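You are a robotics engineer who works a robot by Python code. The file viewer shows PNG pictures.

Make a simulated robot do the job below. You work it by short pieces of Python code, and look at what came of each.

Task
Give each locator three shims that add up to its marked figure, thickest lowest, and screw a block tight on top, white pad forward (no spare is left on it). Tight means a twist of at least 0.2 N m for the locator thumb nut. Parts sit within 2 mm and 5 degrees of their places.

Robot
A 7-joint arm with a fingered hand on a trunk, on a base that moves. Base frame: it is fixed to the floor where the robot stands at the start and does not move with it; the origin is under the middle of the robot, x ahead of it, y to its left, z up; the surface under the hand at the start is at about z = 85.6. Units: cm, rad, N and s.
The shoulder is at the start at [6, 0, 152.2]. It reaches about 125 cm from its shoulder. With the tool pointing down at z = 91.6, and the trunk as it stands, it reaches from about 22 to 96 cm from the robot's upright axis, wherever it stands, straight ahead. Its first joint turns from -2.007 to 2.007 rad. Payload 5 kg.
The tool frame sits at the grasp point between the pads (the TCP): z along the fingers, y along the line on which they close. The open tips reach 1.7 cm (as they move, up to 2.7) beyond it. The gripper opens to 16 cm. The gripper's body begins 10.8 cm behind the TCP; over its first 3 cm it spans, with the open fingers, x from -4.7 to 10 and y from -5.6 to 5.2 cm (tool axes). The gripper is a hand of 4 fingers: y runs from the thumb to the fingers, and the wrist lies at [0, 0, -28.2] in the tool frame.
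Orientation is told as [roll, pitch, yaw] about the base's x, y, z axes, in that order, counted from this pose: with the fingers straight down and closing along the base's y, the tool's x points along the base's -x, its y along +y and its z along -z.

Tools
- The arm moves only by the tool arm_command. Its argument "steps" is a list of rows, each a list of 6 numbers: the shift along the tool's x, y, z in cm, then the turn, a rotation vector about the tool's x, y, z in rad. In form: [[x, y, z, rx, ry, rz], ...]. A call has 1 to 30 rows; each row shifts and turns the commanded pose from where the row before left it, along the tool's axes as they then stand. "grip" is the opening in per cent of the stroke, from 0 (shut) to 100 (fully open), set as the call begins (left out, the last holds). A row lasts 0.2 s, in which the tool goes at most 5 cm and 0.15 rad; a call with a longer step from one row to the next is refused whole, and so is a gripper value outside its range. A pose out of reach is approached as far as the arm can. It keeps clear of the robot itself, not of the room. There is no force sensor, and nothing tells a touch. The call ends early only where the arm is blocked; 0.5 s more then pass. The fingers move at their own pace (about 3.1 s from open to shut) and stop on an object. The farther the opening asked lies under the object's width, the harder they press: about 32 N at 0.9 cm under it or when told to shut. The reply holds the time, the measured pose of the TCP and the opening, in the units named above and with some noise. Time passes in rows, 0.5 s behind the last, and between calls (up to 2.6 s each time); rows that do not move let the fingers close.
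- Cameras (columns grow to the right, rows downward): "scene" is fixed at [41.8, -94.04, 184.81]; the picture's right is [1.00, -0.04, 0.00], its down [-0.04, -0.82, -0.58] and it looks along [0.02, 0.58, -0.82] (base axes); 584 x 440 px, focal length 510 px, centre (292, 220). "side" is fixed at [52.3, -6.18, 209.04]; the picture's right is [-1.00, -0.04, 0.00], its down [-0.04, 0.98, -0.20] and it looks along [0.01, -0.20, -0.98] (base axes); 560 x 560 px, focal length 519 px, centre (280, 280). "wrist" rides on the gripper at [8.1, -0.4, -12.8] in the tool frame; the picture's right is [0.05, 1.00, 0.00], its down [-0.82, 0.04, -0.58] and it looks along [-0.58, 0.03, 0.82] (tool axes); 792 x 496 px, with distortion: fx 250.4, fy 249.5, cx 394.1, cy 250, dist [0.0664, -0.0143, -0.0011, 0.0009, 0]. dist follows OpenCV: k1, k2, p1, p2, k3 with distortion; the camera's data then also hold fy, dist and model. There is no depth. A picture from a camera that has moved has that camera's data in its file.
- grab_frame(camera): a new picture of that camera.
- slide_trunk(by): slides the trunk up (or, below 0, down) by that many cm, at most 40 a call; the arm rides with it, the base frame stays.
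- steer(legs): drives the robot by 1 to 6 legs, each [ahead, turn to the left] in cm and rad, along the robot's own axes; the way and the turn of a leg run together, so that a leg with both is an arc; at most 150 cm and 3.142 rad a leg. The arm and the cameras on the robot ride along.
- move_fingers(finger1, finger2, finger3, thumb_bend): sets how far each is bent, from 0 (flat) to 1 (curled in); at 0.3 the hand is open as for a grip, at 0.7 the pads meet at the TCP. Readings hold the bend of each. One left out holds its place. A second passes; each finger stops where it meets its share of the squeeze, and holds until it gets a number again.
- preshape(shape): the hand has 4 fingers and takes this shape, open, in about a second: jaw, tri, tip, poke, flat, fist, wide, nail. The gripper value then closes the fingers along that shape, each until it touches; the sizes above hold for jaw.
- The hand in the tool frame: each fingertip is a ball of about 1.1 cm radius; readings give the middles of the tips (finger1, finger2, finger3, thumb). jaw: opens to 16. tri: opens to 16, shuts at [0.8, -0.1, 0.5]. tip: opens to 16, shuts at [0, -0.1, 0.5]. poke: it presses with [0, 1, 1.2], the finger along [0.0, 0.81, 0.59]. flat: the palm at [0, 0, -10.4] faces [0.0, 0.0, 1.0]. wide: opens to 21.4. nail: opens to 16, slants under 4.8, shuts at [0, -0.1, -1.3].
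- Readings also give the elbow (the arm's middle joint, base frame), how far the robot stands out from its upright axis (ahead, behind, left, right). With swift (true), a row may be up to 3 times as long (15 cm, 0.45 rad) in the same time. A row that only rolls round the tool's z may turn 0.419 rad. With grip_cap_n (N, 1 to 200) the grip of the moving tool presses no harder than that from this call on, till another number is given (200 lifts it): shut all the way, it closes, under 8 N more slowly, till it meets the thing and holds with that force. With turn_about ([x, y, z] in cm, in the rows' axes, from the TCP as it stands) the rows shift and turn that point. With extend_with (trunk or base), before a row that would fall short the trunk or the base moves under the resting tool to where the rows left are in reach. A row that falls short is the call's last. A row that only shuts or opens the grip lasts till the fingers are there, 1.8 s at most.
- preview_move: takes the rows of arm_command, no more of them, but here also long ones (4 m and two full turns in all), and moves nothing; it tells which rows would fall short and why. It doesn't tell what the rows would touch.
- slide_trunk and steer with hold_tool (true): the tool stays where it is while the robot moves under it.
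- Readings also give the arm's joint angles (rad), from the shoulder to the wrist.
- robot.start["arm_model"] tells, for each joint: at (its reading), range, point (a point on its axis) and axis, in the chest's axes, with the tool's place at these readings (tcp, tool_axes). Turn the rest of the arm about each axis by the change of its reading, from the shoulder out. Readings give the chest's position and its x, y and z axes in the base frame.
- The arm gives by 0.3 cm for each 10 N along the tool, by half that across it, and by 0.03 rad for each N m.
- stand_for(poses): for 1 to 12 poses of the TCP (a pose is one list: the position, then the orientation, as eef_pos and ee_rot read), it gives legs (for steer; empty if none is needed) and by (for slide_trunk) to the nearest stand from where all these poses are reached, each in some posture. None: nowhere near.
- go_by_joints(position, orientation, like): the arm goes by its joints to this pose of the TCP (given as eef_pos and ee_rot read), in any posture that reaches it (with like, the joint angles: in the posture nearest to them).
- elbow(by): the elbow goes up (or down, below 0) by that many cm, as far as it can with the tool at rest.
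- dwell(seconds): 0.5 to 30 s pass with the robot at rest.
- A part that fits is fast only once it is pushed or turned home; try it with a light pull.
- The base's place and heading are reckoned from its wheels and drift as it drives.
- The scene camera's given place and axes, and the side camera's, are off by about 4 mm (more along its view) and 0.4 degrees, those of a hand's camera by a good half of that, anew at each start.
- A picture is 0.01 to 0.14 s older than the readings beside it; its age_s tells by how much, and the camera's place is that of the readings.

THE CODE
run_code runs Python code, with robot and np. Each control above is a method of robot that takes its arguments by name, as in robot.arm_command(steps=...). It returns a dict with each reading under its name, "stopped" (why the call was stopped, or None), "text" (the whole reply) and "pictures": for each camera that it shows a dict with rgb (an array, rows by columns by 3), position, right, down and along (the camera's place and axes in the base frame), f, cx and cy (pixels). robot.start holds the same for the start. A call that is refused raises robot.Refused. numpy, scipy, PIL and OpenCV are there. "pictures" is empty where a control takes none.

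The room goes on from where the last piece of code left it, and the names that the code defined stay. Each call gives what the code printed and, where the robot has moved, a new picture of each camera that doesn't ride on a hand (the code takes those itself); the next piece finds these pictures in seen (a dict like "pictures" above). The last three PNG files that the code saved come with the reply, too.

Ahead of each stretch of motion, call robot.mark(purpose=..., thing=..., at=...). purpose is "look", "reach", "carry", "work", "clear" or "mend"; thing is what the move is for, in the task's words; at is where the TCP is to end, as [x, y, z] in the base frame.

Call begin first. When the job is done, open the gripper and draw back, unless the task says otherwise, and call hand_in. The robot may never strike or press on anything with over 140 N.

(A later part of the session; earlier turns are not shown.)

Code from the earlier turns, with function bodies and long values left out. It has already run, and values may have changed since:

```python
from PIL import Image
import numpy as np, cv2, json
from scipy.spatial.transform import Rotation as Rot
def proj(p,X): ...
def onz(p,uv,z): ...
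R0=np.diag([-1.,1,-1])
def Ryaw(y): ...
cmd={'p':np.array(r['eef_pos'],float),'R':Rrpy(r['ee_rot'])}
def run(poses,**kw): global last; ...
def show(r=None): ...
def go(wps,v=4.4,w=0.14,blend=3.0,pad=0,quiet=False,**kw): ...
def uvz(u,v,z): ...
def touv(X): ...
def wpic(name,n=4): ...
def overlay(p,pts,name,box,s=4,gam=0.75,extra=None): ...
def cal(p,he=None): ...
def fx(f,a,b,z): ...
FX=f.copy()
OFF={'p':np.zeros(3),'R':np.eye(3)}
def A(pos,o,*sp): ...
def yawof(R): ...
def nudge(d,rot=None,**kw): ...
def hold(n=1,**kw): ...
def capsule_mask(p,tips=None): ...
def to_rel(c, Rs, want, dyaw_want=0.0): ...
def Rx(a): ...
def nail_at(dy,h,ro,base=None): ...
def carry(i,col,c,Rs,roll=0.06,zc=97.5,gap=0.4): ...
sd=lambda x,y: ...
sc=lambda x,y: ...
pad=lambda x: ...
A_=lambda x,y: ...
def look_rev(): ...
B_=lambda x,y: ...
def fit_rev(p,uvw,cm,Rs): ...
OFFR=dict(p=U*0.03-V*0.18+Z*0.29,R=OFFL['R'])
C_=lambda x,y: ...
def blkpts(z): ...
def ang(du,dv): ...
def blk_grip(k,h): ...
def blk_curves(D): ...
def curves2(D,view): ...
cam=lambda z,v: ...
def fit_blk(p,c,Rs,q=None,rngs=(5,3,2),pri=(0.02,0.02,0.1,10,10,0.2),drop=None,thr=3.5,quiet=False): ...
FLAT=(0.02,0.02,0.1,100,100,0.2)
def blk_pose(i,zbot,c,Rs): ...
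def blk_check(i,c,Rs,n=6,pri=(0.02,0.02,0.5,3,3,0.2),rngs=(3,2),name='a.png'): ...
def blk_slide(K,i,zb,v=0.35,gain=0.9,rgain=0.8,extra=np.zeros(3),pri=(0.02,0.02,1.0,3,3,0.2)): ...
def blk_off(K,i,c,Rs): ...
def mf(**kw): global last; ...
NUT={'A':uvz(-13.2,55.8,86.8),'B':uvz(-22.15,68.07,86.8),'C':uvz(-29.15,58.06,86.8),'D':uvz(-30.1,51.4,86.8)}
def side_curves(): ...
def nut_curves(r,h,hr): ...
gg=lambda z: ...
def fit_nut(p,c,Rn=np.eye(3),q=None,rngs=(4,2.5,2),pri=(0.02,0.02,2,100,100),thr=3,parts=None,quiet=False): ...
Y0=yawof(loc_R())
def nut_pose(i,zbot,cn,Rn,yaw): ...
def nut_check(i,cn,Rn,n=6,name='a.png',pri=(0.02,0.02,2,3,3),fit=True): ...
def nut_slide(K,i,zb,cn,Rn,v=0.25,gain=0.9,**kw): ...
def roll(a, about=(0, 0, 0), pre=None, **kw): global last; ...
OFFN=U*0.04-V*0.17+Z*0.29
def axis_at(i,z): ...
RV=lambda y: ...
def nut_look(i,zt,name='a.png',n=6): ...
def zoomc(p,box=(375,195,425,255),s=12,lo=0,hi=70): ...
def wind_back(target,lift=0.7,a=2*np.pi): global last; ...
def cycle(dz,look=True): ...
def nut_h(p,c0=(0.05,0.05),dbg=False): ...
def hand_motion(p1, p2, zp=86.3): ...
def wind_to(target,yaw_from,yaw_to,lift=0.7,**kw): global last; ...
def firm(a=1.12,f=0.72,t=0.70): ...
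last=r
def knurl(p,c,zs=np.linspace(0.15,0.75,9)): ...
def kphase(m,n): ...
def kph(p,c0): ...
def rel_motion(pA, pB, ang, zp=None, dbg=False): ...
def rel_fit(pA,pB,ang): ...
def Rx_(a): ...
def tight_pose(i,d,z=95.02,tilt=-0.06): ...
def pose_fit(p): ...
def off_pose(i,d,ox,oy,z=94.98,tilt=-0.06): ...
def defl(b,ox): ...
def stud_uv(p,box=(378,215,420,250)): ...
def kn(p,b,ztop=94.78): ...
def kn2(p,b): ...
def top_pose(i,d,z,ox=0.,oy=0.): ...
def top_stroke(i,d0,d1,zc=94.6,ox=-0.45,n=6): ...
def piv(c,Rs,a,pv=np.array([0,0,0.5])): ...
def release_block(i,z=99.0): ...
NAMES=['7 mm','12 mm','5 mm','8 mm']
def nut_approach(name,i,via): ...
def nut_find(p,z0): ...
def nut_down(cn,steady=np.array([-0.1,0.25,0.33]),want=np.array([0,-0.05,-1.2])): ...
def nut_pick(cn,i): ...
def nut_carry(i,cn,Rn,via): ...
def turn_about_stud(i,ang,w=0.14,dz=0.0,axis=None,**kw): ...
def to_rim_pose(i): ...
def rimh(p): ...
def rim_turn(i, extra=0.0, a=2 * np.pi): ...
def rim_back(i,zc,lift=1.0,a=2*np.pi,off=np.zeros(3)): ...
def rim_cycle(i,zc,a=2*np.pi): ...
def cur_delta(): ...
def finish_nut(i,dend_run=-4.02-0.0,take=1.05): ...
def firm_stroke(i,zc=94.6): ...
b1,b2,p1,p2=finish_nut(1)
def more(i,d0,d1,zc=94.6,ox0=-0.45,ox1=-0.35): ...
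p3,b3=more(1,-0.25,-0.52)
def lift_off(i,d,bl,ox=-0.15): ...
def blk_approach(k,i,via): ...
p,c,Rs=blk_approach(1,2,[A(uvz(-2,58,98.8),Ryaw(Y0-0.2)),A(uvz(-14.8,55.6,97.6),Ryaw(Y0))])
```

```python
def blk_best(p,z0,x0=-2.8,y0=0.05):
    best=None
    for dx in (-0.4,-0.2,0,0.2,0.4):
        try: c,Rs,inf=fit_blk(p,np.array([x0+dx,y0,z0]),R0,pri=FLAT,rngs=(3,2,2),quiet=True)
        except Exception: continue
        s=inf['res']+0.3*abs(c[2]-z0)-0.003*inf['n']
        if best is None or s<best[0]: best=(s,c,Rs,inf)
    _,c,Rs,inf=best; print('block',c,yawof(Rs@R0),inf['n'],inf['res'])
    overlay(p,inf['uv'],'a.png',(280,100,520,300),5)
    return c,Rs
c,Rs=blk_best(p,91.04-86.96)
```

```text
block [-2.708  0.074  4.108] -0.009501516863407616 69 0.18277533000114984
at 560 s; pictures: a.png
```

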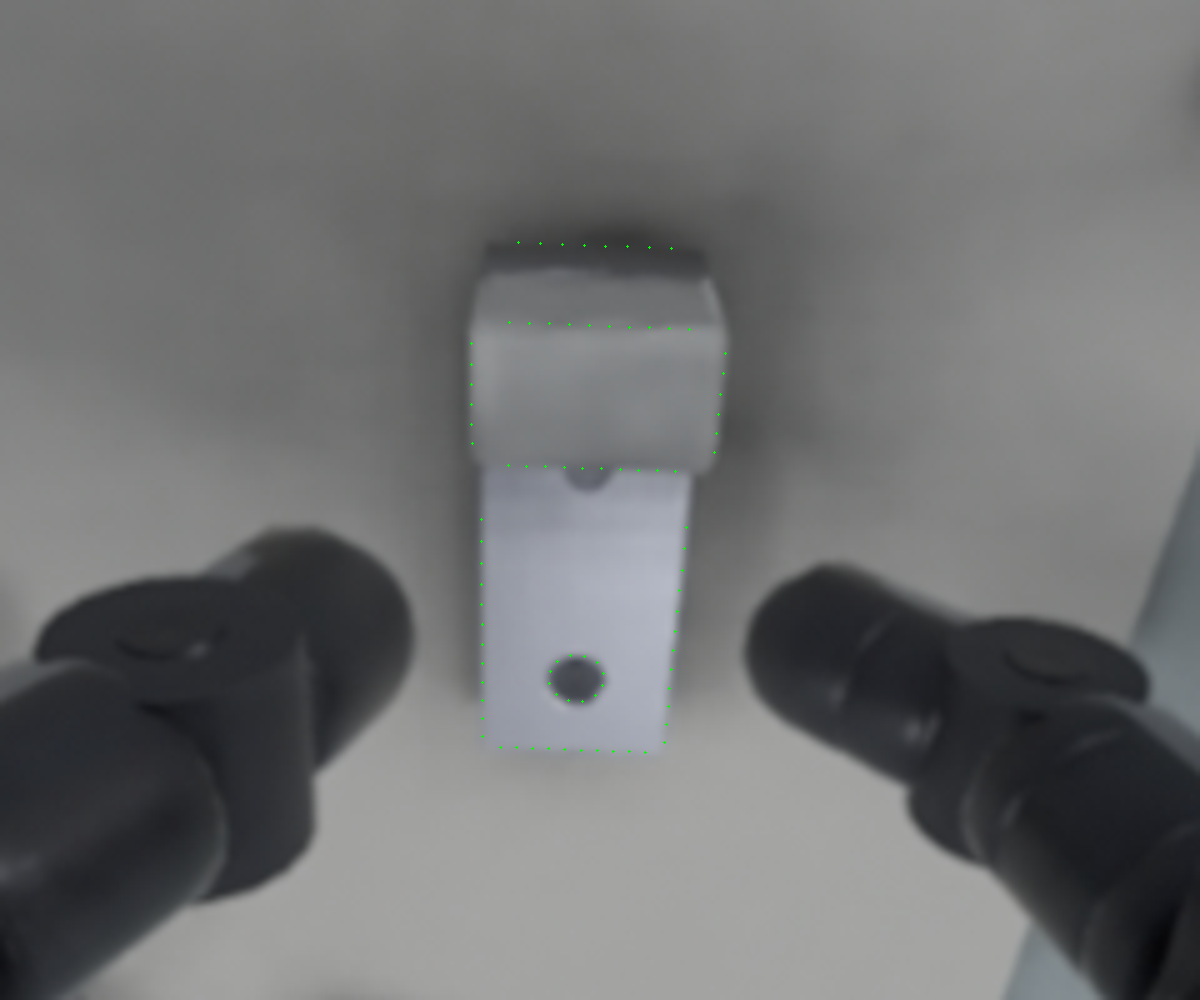

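```python
def blk_down(c,Rs,want=(-2.85,-0.02,0.47),steady=np.array([-0.1,0.23,0.33])):
    e=np.array(last['eef_pos'])-cmd['p']-steady
    tg=to_rel(c,Rs,list(want)); tg=(tg[0]+0.7*e,tg[1])
    go([(tg[0]+np.array([0,0,2.2]),tg[1]),tg],v=1.2,blend=0.8)
    p=wpic('cur',4); capsule_mask(p)
    return blk_best(p,want[2],want[0],want[1])
def blk_pick(c,Rs,i):
    hold(2,grip=0,grip_cap_n=20)
    robot.mark(purpose="carry", thing="block for the %s locator"%NAMES[i], at=[float(x) for x in fx(FX,10*i,-2.8,94.1)])
    nudge(np.array([0,0,2.2]),v=0.8)
    mf(finger1=0,finger3=0)
    p=wpic('held',8); capsule_mask(p)
    c,Rs,inf=fit_blk(p,c+np.array([0,0,-0.05]),R0)
    overlay(p,inf['uv'],'a.png',(280,100,520,300),5)
    print(last['fingertips'])
    return p,c,Rs
c,Rs=blk_down(c,Rs)
if abs(c[0]+2.85)<0.15 and abs(c[1])<0.2 and 0.3<c[2]<0.62:
    pH,c,Rs=blk_pick(c,Rs,2)
```

```text
t 561.3 uvz [-17.766  54.882  87.4  ] err [-0.119  0.066  0.388] rerr [ 0.006 -0.001 -0.002] w 4.05 tips [-0.01, 2.96, 0.59] [-0.05, -3.22, 0.43] q [1.321, 1.286, -0.026, 1.918, -0.398, -0.065, -1.796]
block [-2.767 -0.041  0.483] 0.0013888084830588141 69 0.23420650175108743
t 563.0 uvz [-17.666  54.862  87.49 ] err [-0.069  0.156  0.478] rerr [ 0.006 -0.001 -0.002] w 2.7 tips [0.06, 2.16, 0.51] [0.05, -2.43, 0.23] q [1.319, 1.288, -0.026, 1.92, -0.398, -0.066, -1.796]
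t 564.2 uvz [-17.66   54.976  89.5  ] err [0.021 0.086 0.288] rerr [ 0.006 -0.001 -0.002] w 2.68 tips [-0.02, 2.27, 0.59] [0.05, -2.43, 0.23] q [1.325, 1.244, -0.023, 1.953, -0.405, -0.056, -1.792]
t 565.2 uvz [-17.683  54.995  89.5  ] err [0.021 0.056 0.288] rerr [ 0.006 -0.001 -0.002] w 13.4 tips [-0.02, 2.27, 0.59] [0.05, -2.43, 0.23] q [1.325, 1.244, -0.021, 1.953, -0.405, -0.054, -1.792]
block [-2.833 -0.042  0.427] [ 0.03  -0.025 -0.002] 59 0.22
[[3.0, 12.0, -1.08], [-0.02, 2.27, 0.59], [-3.0, 12.22, -1.28], [0.05, -2.43, 0.23]]
at 565 s; pictures: scene, side, a.png
```

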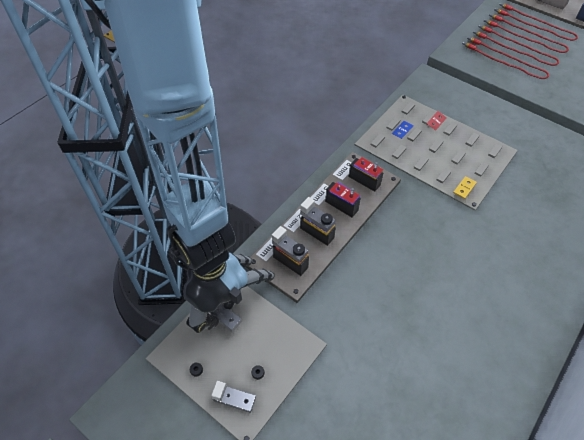

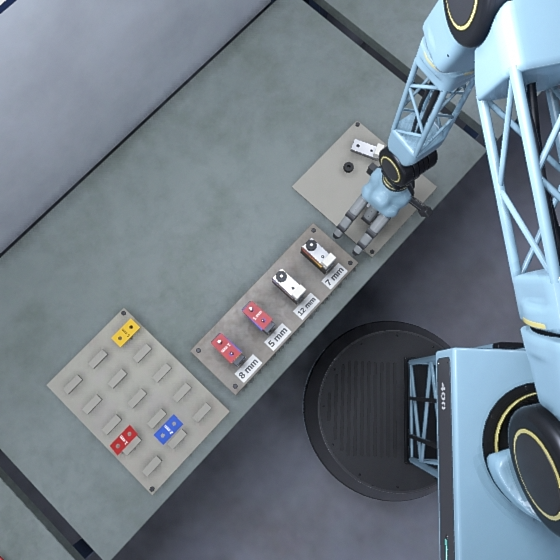

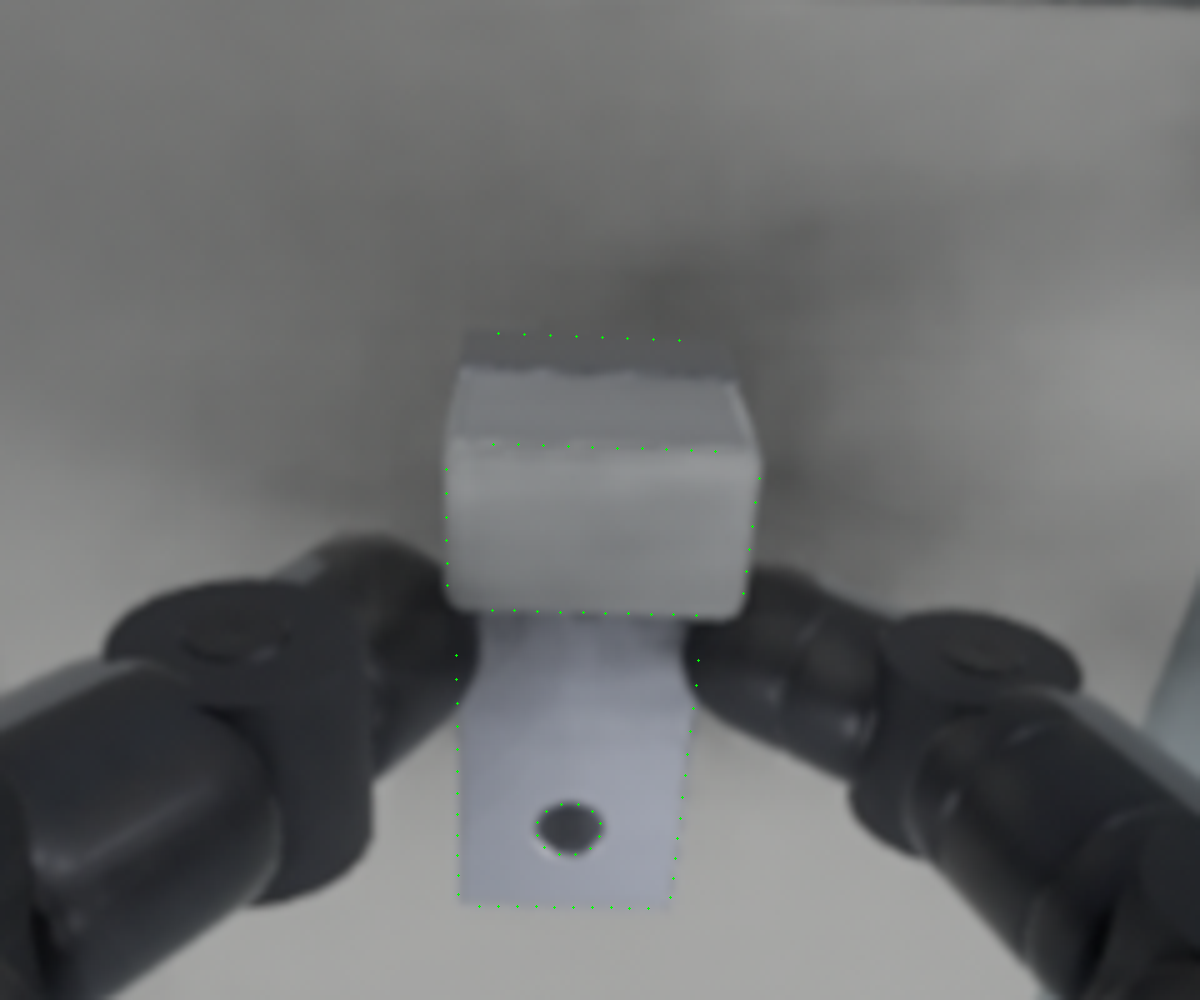

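```python
CUR=2
def blk_carry(i,c,Rs,via):
    OFF['p']=OFFN+np.array([0,0,0.05])
    tg=blk_pose(i,95.4,c,Rs); w=touv(tg[0])
    go(via(tg[1])+[A(uvz(w[0]-3,w[1],98.5),tg[1]),A(tg[0]+np.array([0,0,0.8]),tg[1]),A(*tg)],v=3.4,blend=2.0,pad=1)
    K=blk_check(i,c,Rs)
    return K,blk_off(K,i,c,Rs)
cF=c.copy(); RF=Rot.from_rotvec([0.018,-0.028,0.001]).as_matrix()@R0
K,KF=blk_carry(2,cF,RF,lambda R:[A(uvz(-17.3,55.2,96.0),cmd['R']),A(uvz(-12,55.8,98.5),R)])
def pix_shift(pA,pB):
    out=[]
    for box in ((372,180,432,228),(376,250,414,287)):
        x0,y0,x1,y1=box
        a=pA['rgb'].mean(2); b=pB['rgb'].mean(2)
        out.append(np.hstack([zoomc(x,box,8,0,255) for x in (pA,pB)]))
    return out
Image.fromarray(np.hstack([np.clip(x['rgb'][155:290,355:445],0,255).astype('uint8') for x in (pH,K['p'])])).resize((180*6,135*6),Image.BICUBIC).save('b.png')
```

```text
t 568.8 uvz [21.555 57.436 97.34 ] err [-0.018  0.1    0.419] rerr [ 0.003  0.002 -0.004] w 13.64 tips [-0.02, 2.27, 0.59] [0.05, -2.43, 0.23] q [0.534, 1.08, 0.023, 2.185, -0.037, -0.096, -1.344]
block [-2.827 -0.02   0.429] [ 0.045 -0.026 -0.014] 71 0.28
cam 128 0.11 off [-0.006 -0.098  0.483] | stud hole z 95.53 [ 0.072 -0.055] pin hole z 95.55 [ 0.117 -0.055] turn needed (u,v,z) [-0.006  0.028 -0.013]
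  fixed pose: stud hole z 95.53 [ 0.057 -0.064] pin hole z 95.55 [ 0.047 -0.064] turn [-0.004  0.002  0.003]
at 569 s; pictures: scene, side, a.png, b.png
```

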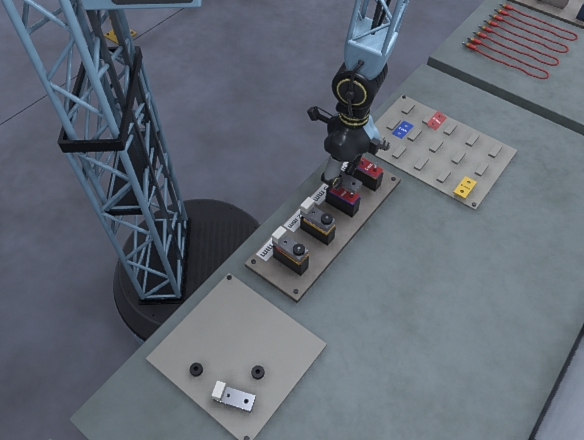

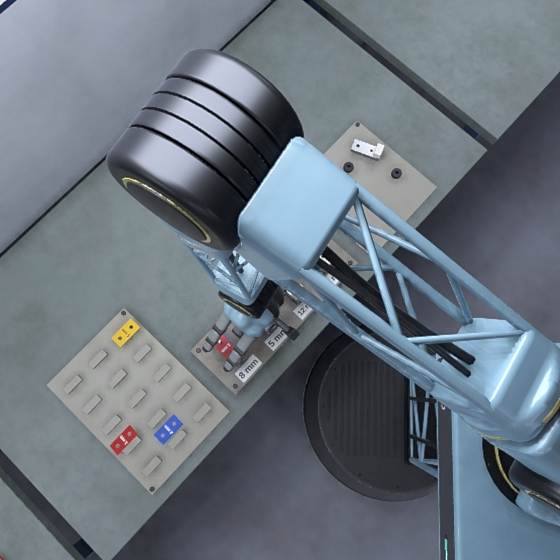

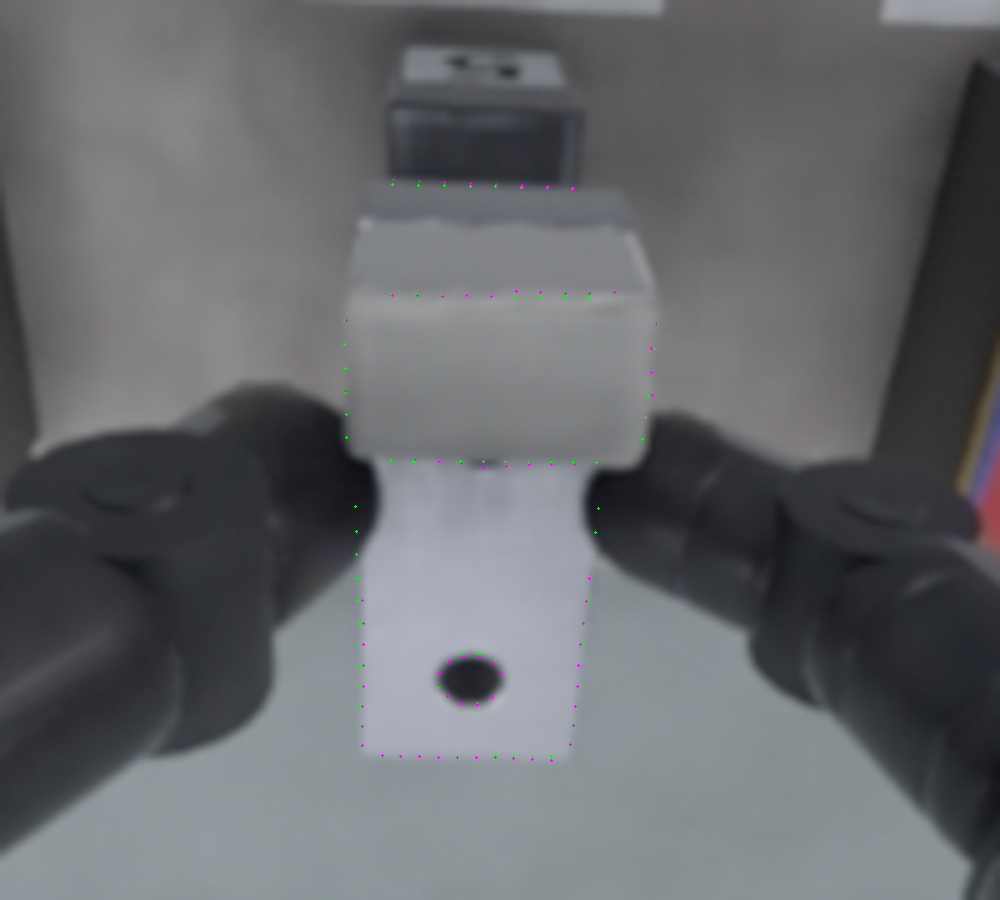

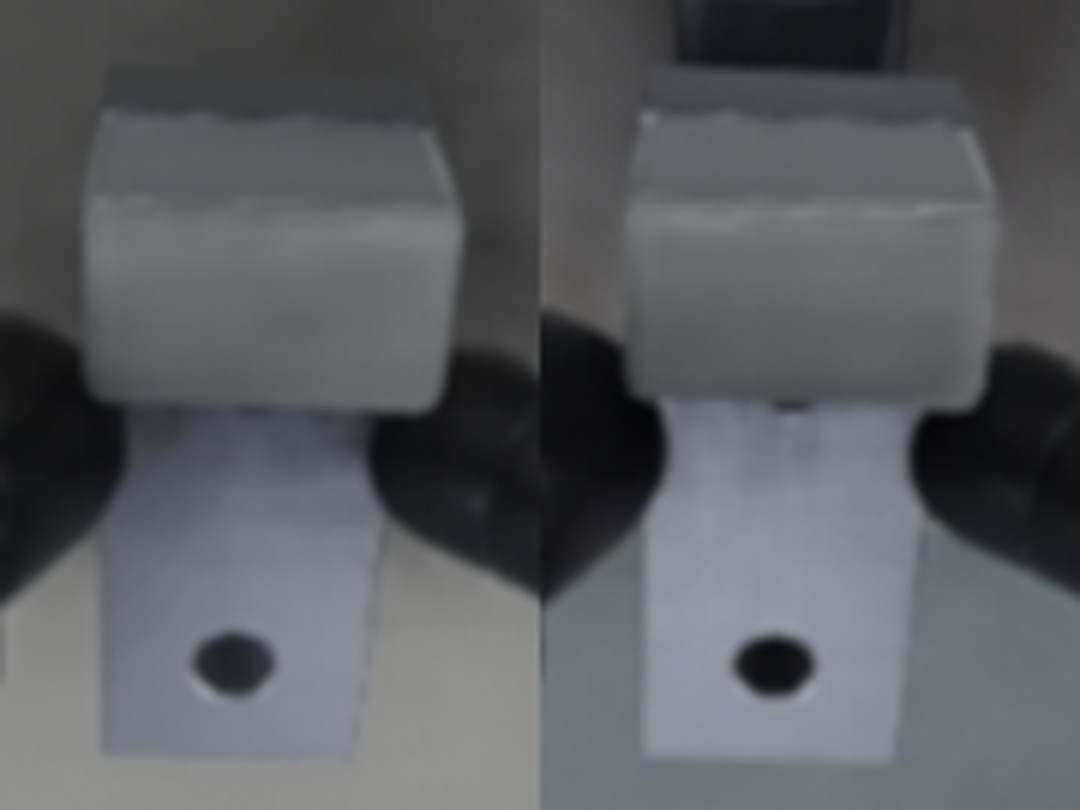

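```python
K=blk_slide(KF,2,94.3,v=0.3,gain=0.7,rgain=0.6)
KF=blk_off(K,2,cF,RF)
```

```text
t 570.1 uvz [21.607 57.326 96.14 ] err [-0.052  0.153  0.457] rerr [ 0.003  0.005 -0.006] w 13.65 tips [-0.02, 2.27, 0.59] [0.05, -2.43, 0.23] q [0.531, 1.108, 0.023, 2.169, -0.037, -0.108, -1.34]
block [-2.849 -0.047  0.42 ] [ 0.056 -0.036 -0.005] 66 0.31
cam 128 0.1 off [ 0.097 -0.059  0.43 ] | stud hole z 94.25 [-0.021 -0.081] pin hole z 94.24 [-0.009 -0.081] turn needed (u,v,z) [ 0.003  0.04  -0.003]
  fixed pose: stud hole z 94.24 [-0.079 -0.054] pin hole z 94.26 [-0.09  -0.054] turn [-0.004  0.001  0.003]
at 570 s; pictures: scene, side, a.png
```

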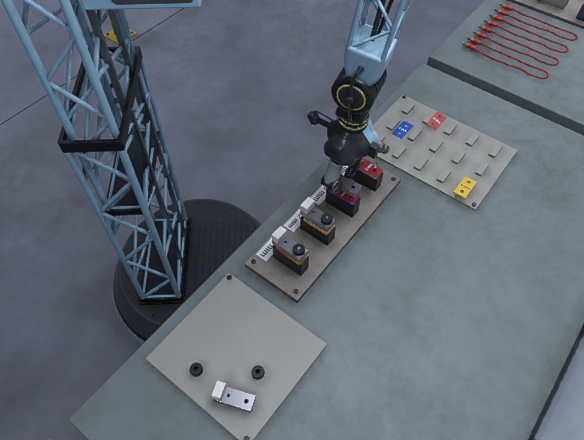

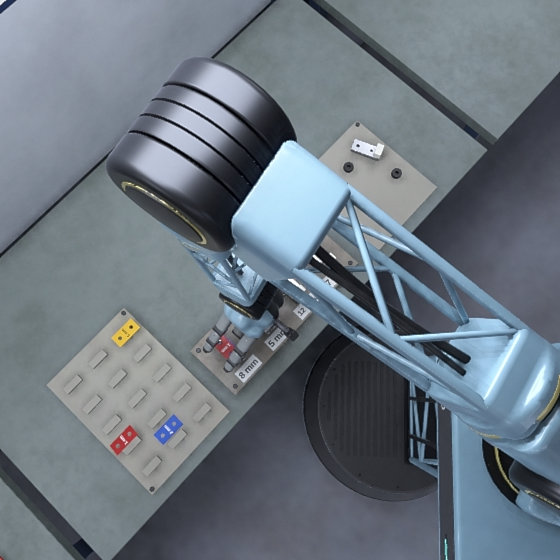

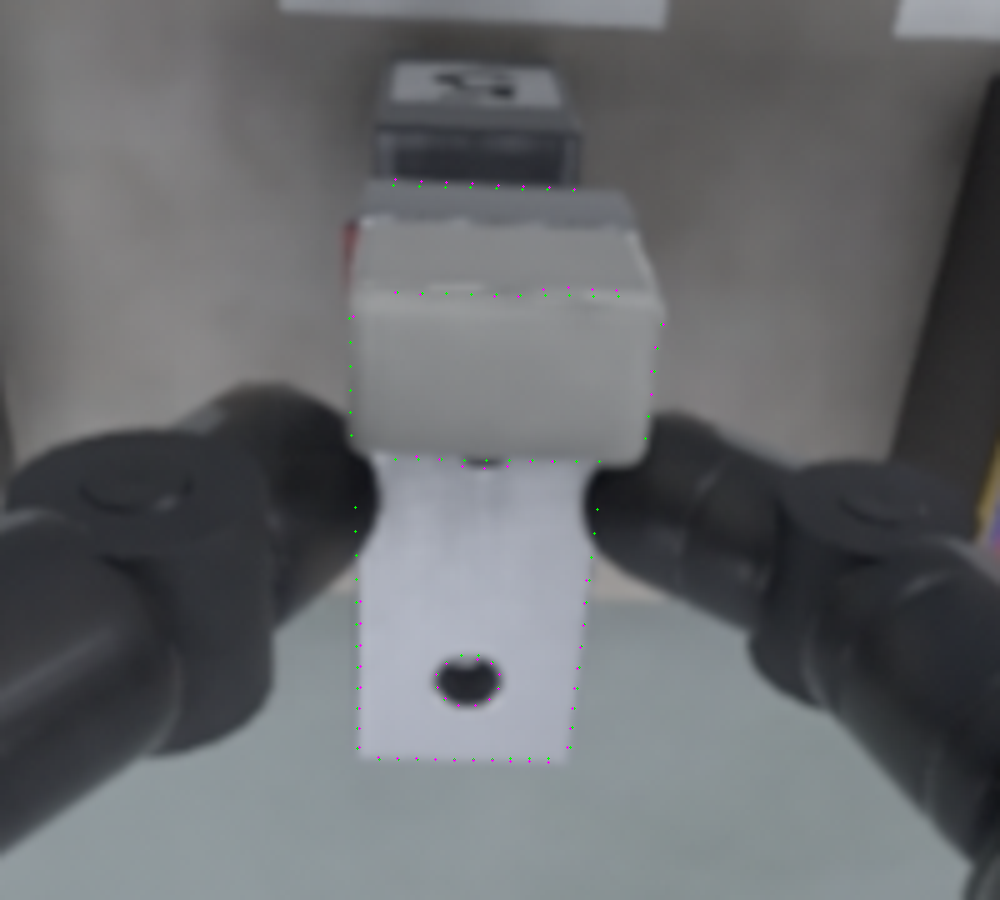

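```python
K=blk_slide(KF,2,92.7,v=0.35,gain=0.8,rgain=0.3)
KF=blk_off(K,2,cF,RF)
```

```text
t 571.8 uvz [21.476 57.28  94.6  ] err [-0.094  0.104  0.461] rerr [ 0.005  0.004 -0.008] w 13.64 tips [-0.02, 2.27, 0.59] [0.05, -2.43, 0.23] q [0.543, 1.141, 0.03, 2.15, 0.026, -0.124, -1.414]
block [-2.862 -0.02   0.492] [ 0.066 -0.038 -0.012] 54 0.36
cam 128 0.1 off [ 0.04  -0.08   0.452] | stud hole z 92.65 [ 0.085 -0.028] pin hole z 92.63 [ 0.126 -0.028] turn needed (u,v,z) [ 0.006  0.049 -0.011]
  fixed pose: stud hole z 92.72 [0.042 0.013] pin hole z 92.73 [0.034 0.013] turn [-0.004  0.001  0.002]
at 572 s; pictures: scene, side, a.png
```

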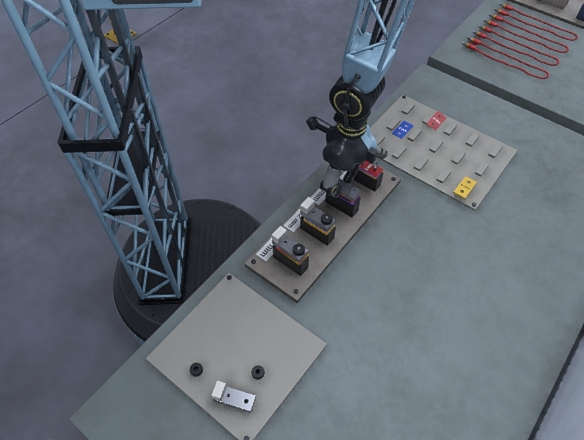

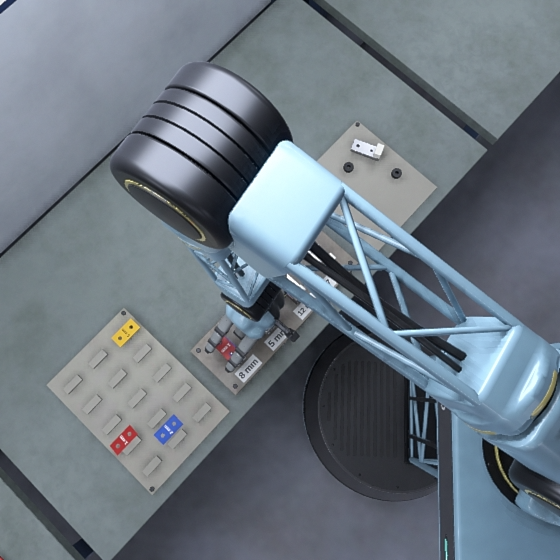

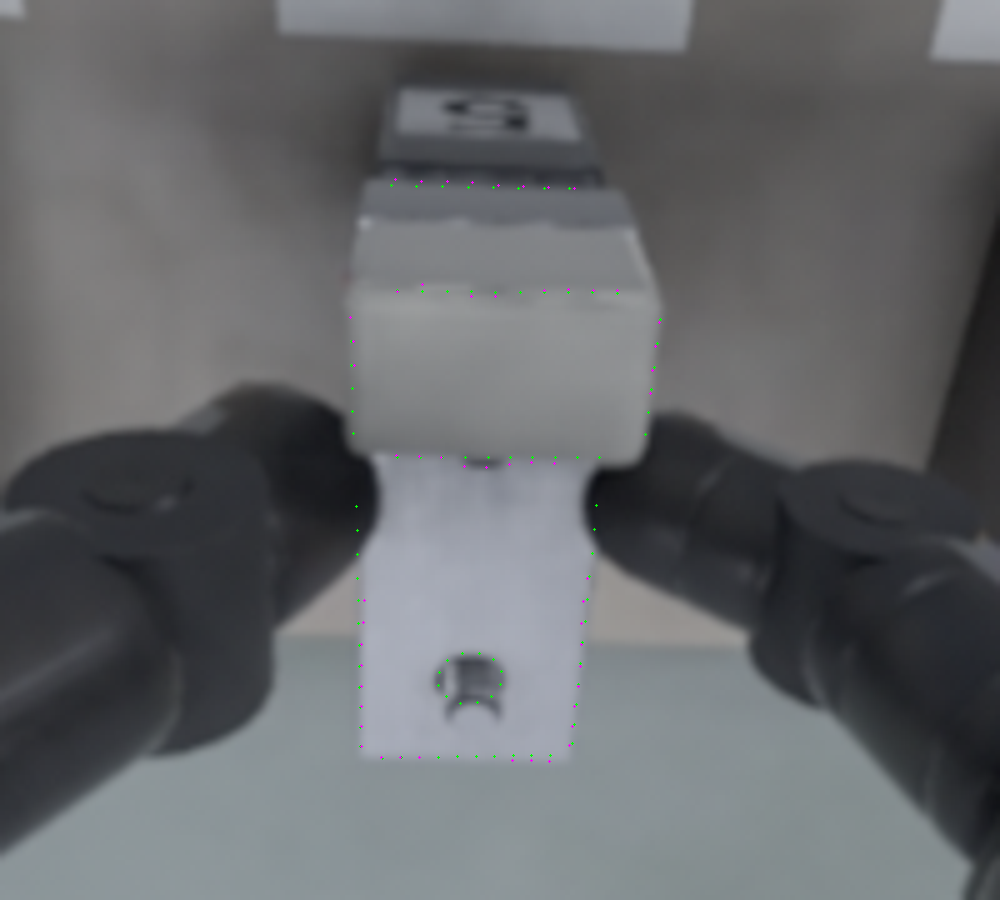

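```python
K=blk_slide(KF,2,92.17,v=0.3,gain=0.4,rgain=0.0)
KF=blk_off(K,2,cF,RF)
pitch=Rot.from_matrix(K['Rs']@R0).as_rotvec()[1]
print(KF['hs'],pitch)
if KF['hs'][0][2]<92.3 and abs(pitch+0.03)<0.03:
    release_block(2)
```

```text
t 572.5 uvz [21.552 57.386 94.02 ] err [0.021 0.085 0.429] rerr [ 0.005  0.004 -0.008] w 13.64 tips [-0.02, 2.27, 0.59] [0.05, -2.43, 0.23] q [0.543, 1.154, 0.03, 2.142, 0.024, -0.126, -1.412]
block [-2.835 -0.015  0.515] [ 0.091 -0.027 -0.021] 55 0.32
cam 128 0.09 off [ 0.023 -0.024  0.483] | stud hole z 92.12 [ 0.113 -0.048] pin hole z 92.14 [ 0.186 -0.048] turn needed (u,v,z) [-0.005  0.073 -0.021]
  fixed pose: stud hole z 92.20 [ 0.043 -0.049] pin hole z 92.22 [ 0.033 -0.049] turn [-0.004  0.001  0.003]
[ 59.754 -22.693  92.202] -0.027025465821356124
Traceback (most recent call last):
  File "code256", line 5, in <module>
    if KF['hs'][0][2]<92.3 and abs(pitch+0.03)<0.03:
       ~~~~~~~~~~~^^^
IndexError: invalid index to scalar variable.
at 573 s; pictures: scene, side, a.png
```

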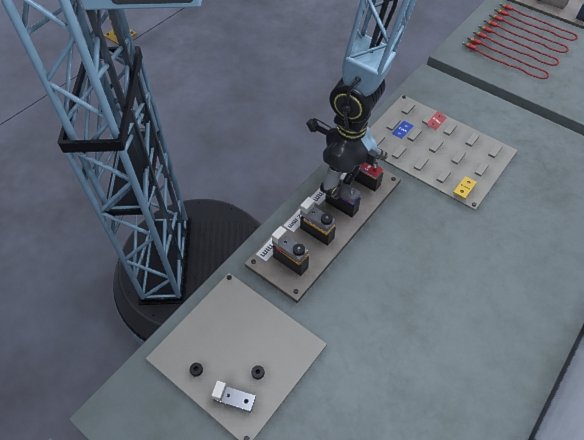

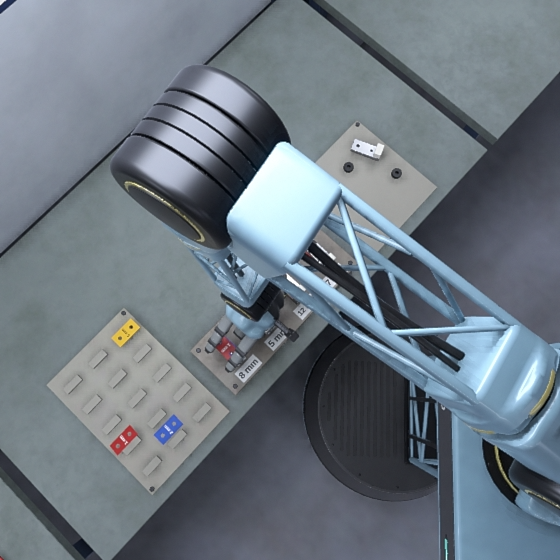

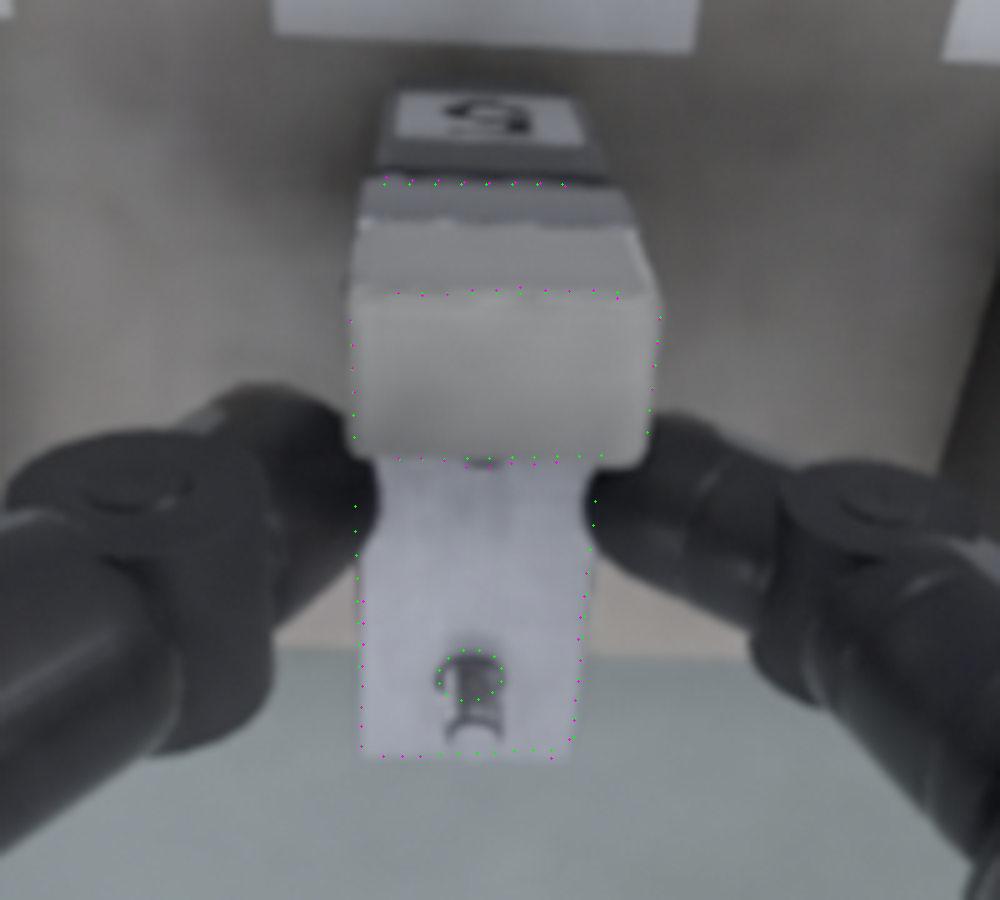

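```python
release_block(2,z=99.0)
pc=cal(pH)
for k in 'BC':
    uv=proj(pc,NUT[k])[0]; print(k,uv)
Image.fromarray(np.clip(pH['rgb'],0,255).astype('uint8')).resize((1584,992),Image.BICUBIC).save('c.png')
```

```text
t 573.6 uvz [21.611 57.362 93.97 ] err [0.041 0.145 0.379] rerr [ 0.005  0.004 -0.008] w 15.04 tips [0.0, 3.18, 0.57] [0.02, -3.51, 0.43] q [0.543, 1.155, 0.03, 2.142, 0.024, -0.127, -1.412]
t 574.8 uvz [21.498 57.708 99.18 ] err [0.005 0.046 0.52 ] rerr [ 0.003  0.001 -0.006] w 15.02 tips [0.0, 3.18, 0.57] [0.02, -3.51, 0.43] q [0.506, 1.042, 0.007, 2.213, 0.03, -0.112, -1.391]
block [-2.533 -0.012  5.593] [ 0.011 -0.008 -0.003] 84 0.2
block top at [21.446 60.248 93.484] want [21.488 60.164 93.56 ] turn [-0.01   0.005  0.002]
B [340.991 332.572]
C [234.425 244.589]
at 575 s; pictures: scene, side, b.png, c.png
```

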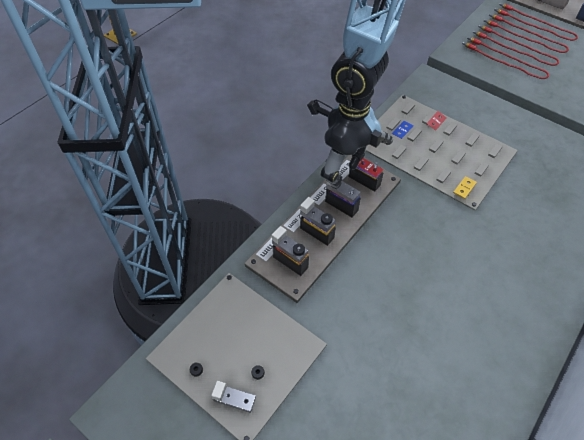

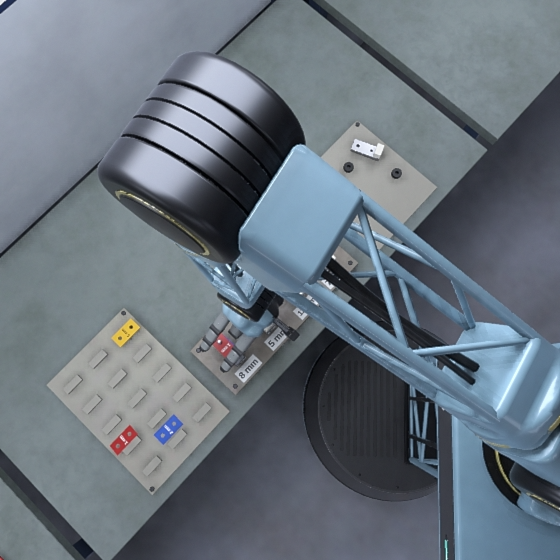

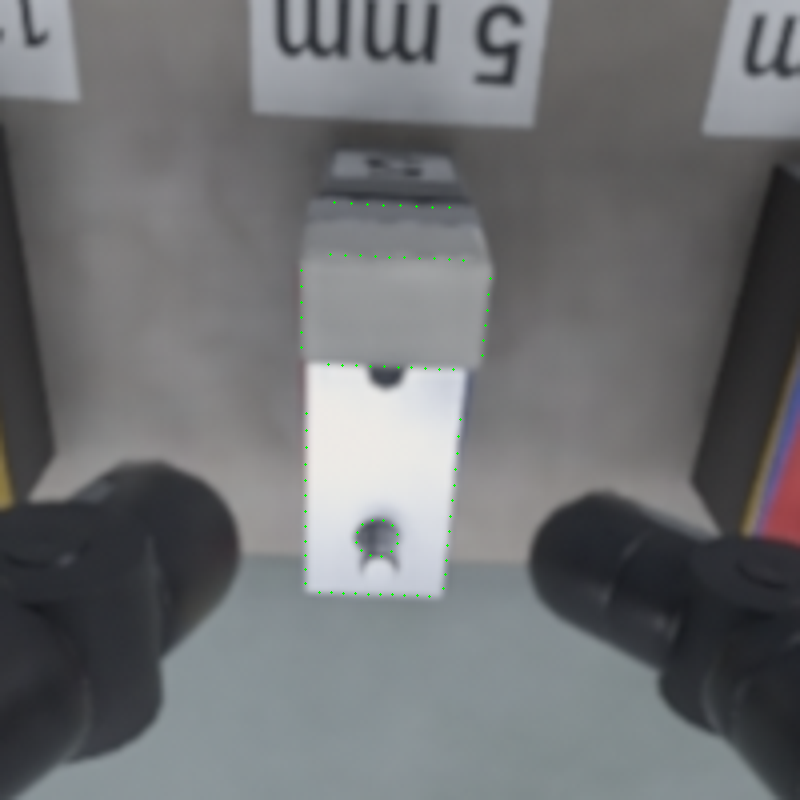

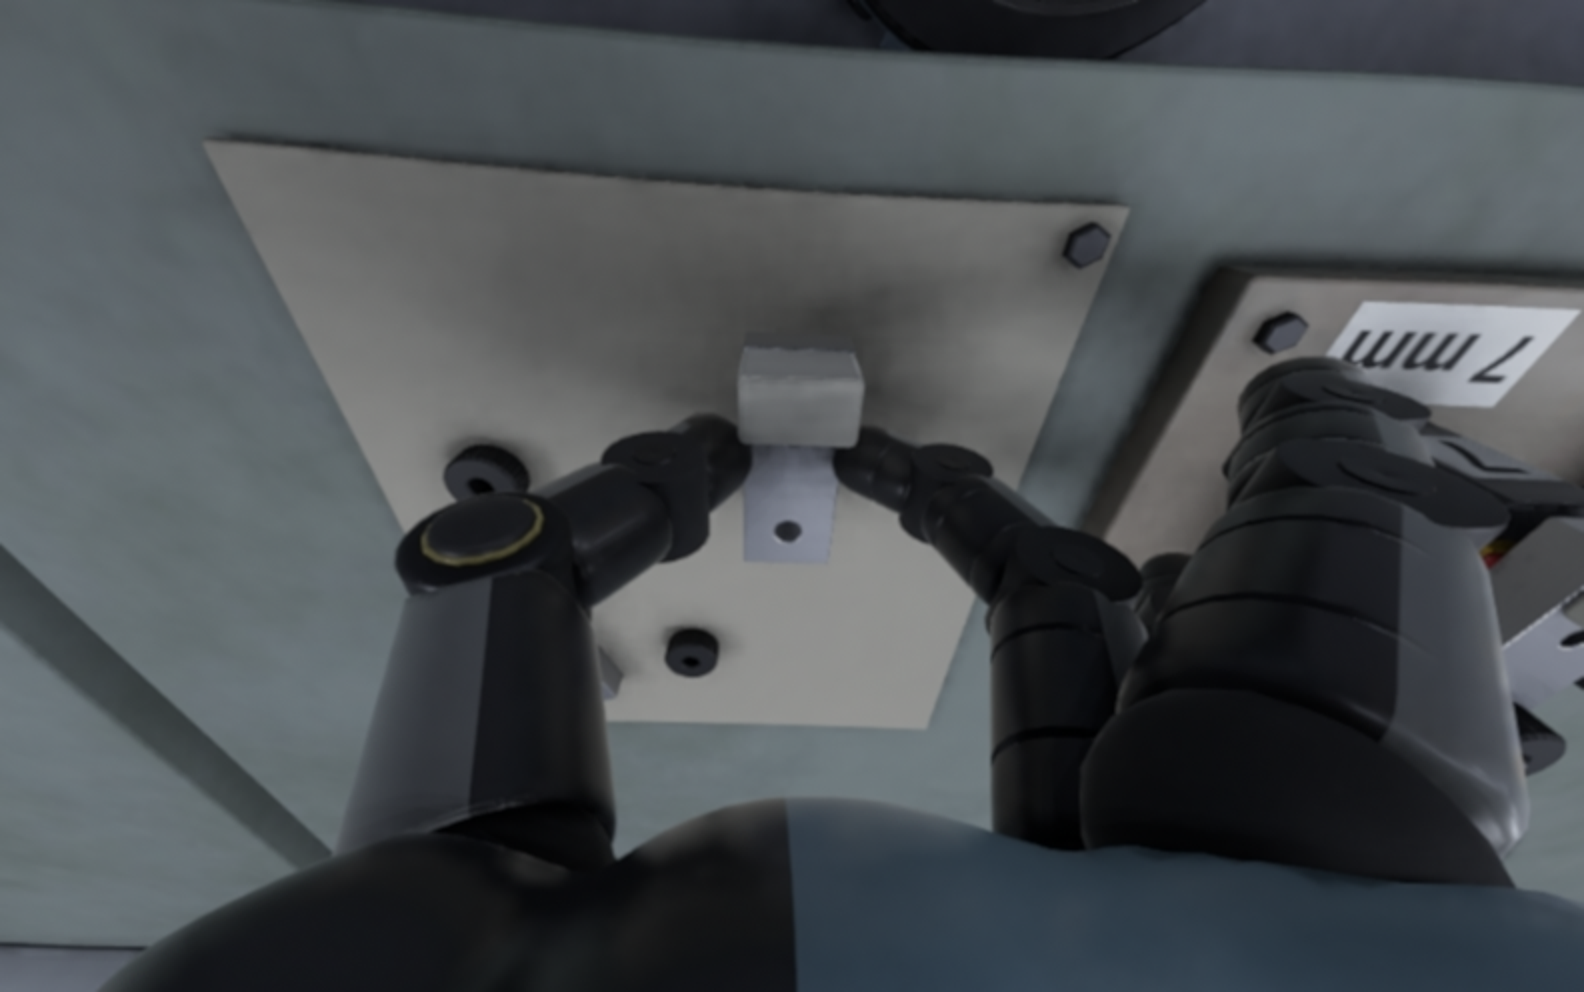

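```python
for k,uv in (('C',(239.7,243.0)),('B',(345.2,330.2))):
    X=np.array(onz(pc,np.array(uv),86.8)).ravel(); print(k,touv(NUT[k]),touv(X)); NUT[k]=X
robot.mark(purpose="reach", thing="thumb nut for the 5 mm locator", at=[float(NUT['C'][0]),float(NUT['C'][1]),85.6])
r=robot.preshape(shape='nail'); last.update(r)
OFF.update(OFFR)
p=nut_approach('C',2,[A(uvz(-3,58,99.0),Ryaw(Y0+0.4)),A(uvz(-15,58,97.3),Ryaw(Y0+0.65))])
cn,Rn=nut_find(p,last['eef_pos'][2]-86.82)
print(last['fingertips'])
```

```text
C [-29.15  58.06  86.8 ] [-28.74   57.898  86.8  ]
B [-22.15  68.07  86.8 ] [-21.723  67.692  86.8  ]
t 579.4 uvz [-28.807  57.739  88.05 ] err [-0.282  0.191  0.34 ] rerr [ 0.004  0.005 -0.001] w 3.57 tips [0.03, 2.83, -1.18] [-0.03, -3.1, -1.42] q [1.613, 1.312, 0.176, 1.703, -0.929, 0.22, -2.349]
hole px 392 224 [-0.04 -0.29  1.23]
nut [-0.039 -0.259  1.202] [0.    0.002 0.   ] 57 0.19
[[3.08, 12.54, -1.43], [0.03, 2.83, -1.18], [-3.0, 12.49, -1.45], [-0.03, -3.1, -1.42]]
at 579 s; pictures: scene, side, a.png
```

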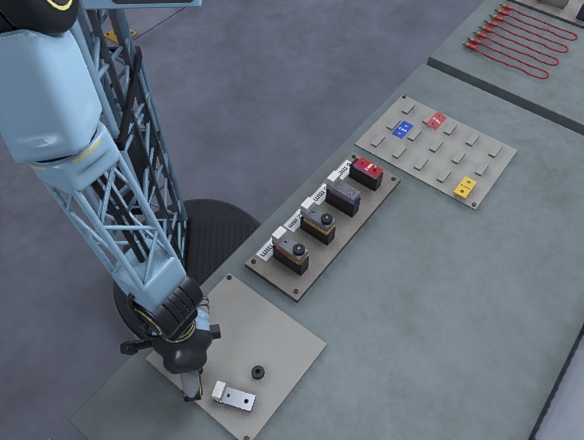

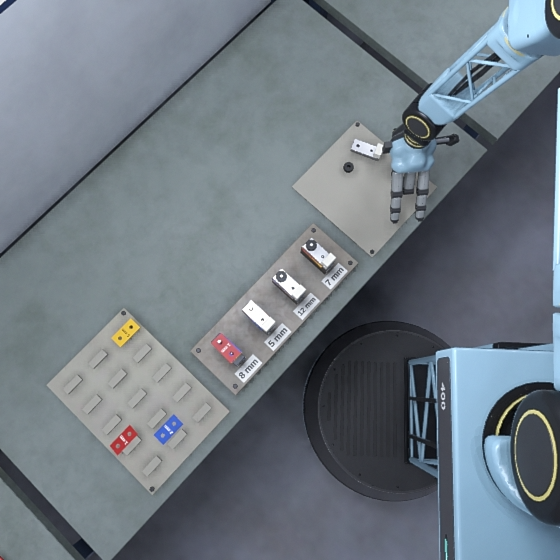

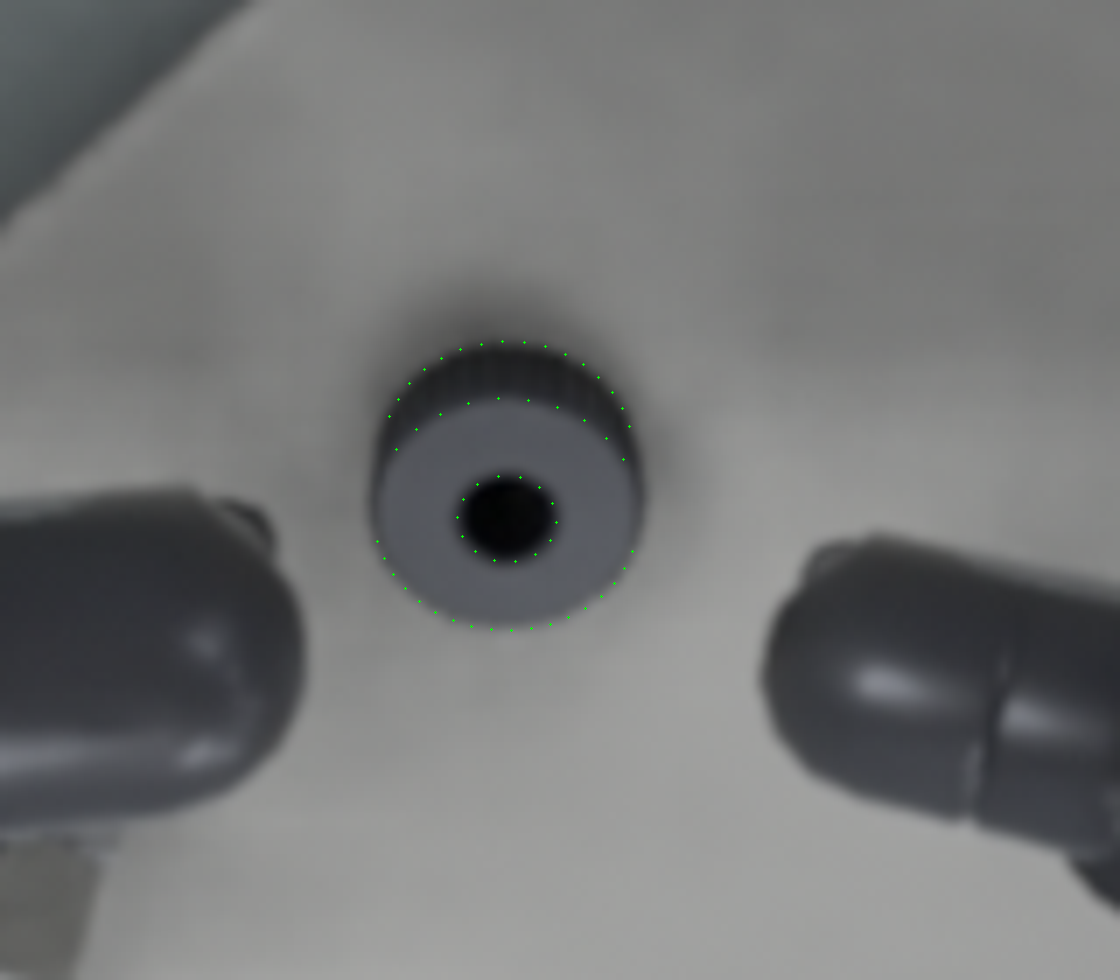

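```python
cn,Rn=nut_down(cn,steady=np.array([-0.2,0.2,0.27]))
if abs(cn[0])<0.2 and abs(cn[1]+0.07)<0.2 and -1.35<cn[2]<-1.1:
    cn,Rn=nut_pick(cn,2)
```

```text
t 580.5 uvz [-28.751  58.006  85.68 ] err [-0.049  0.269  0.323] rerr [ 0.002  0.004 -0.001] w 3.56 tips [0.03, 2.83, -1.18] [-0.01, -2.99, -1.42] q [1.602, 1.358, 0.168, 1.662, -0.932, 0.213, -2.344]
nut [ 0.032 -0.099 -1.075] [-0.     0.002  0.   ] 58 0.24
at 581 s; pictures: scene, side, a.png
```

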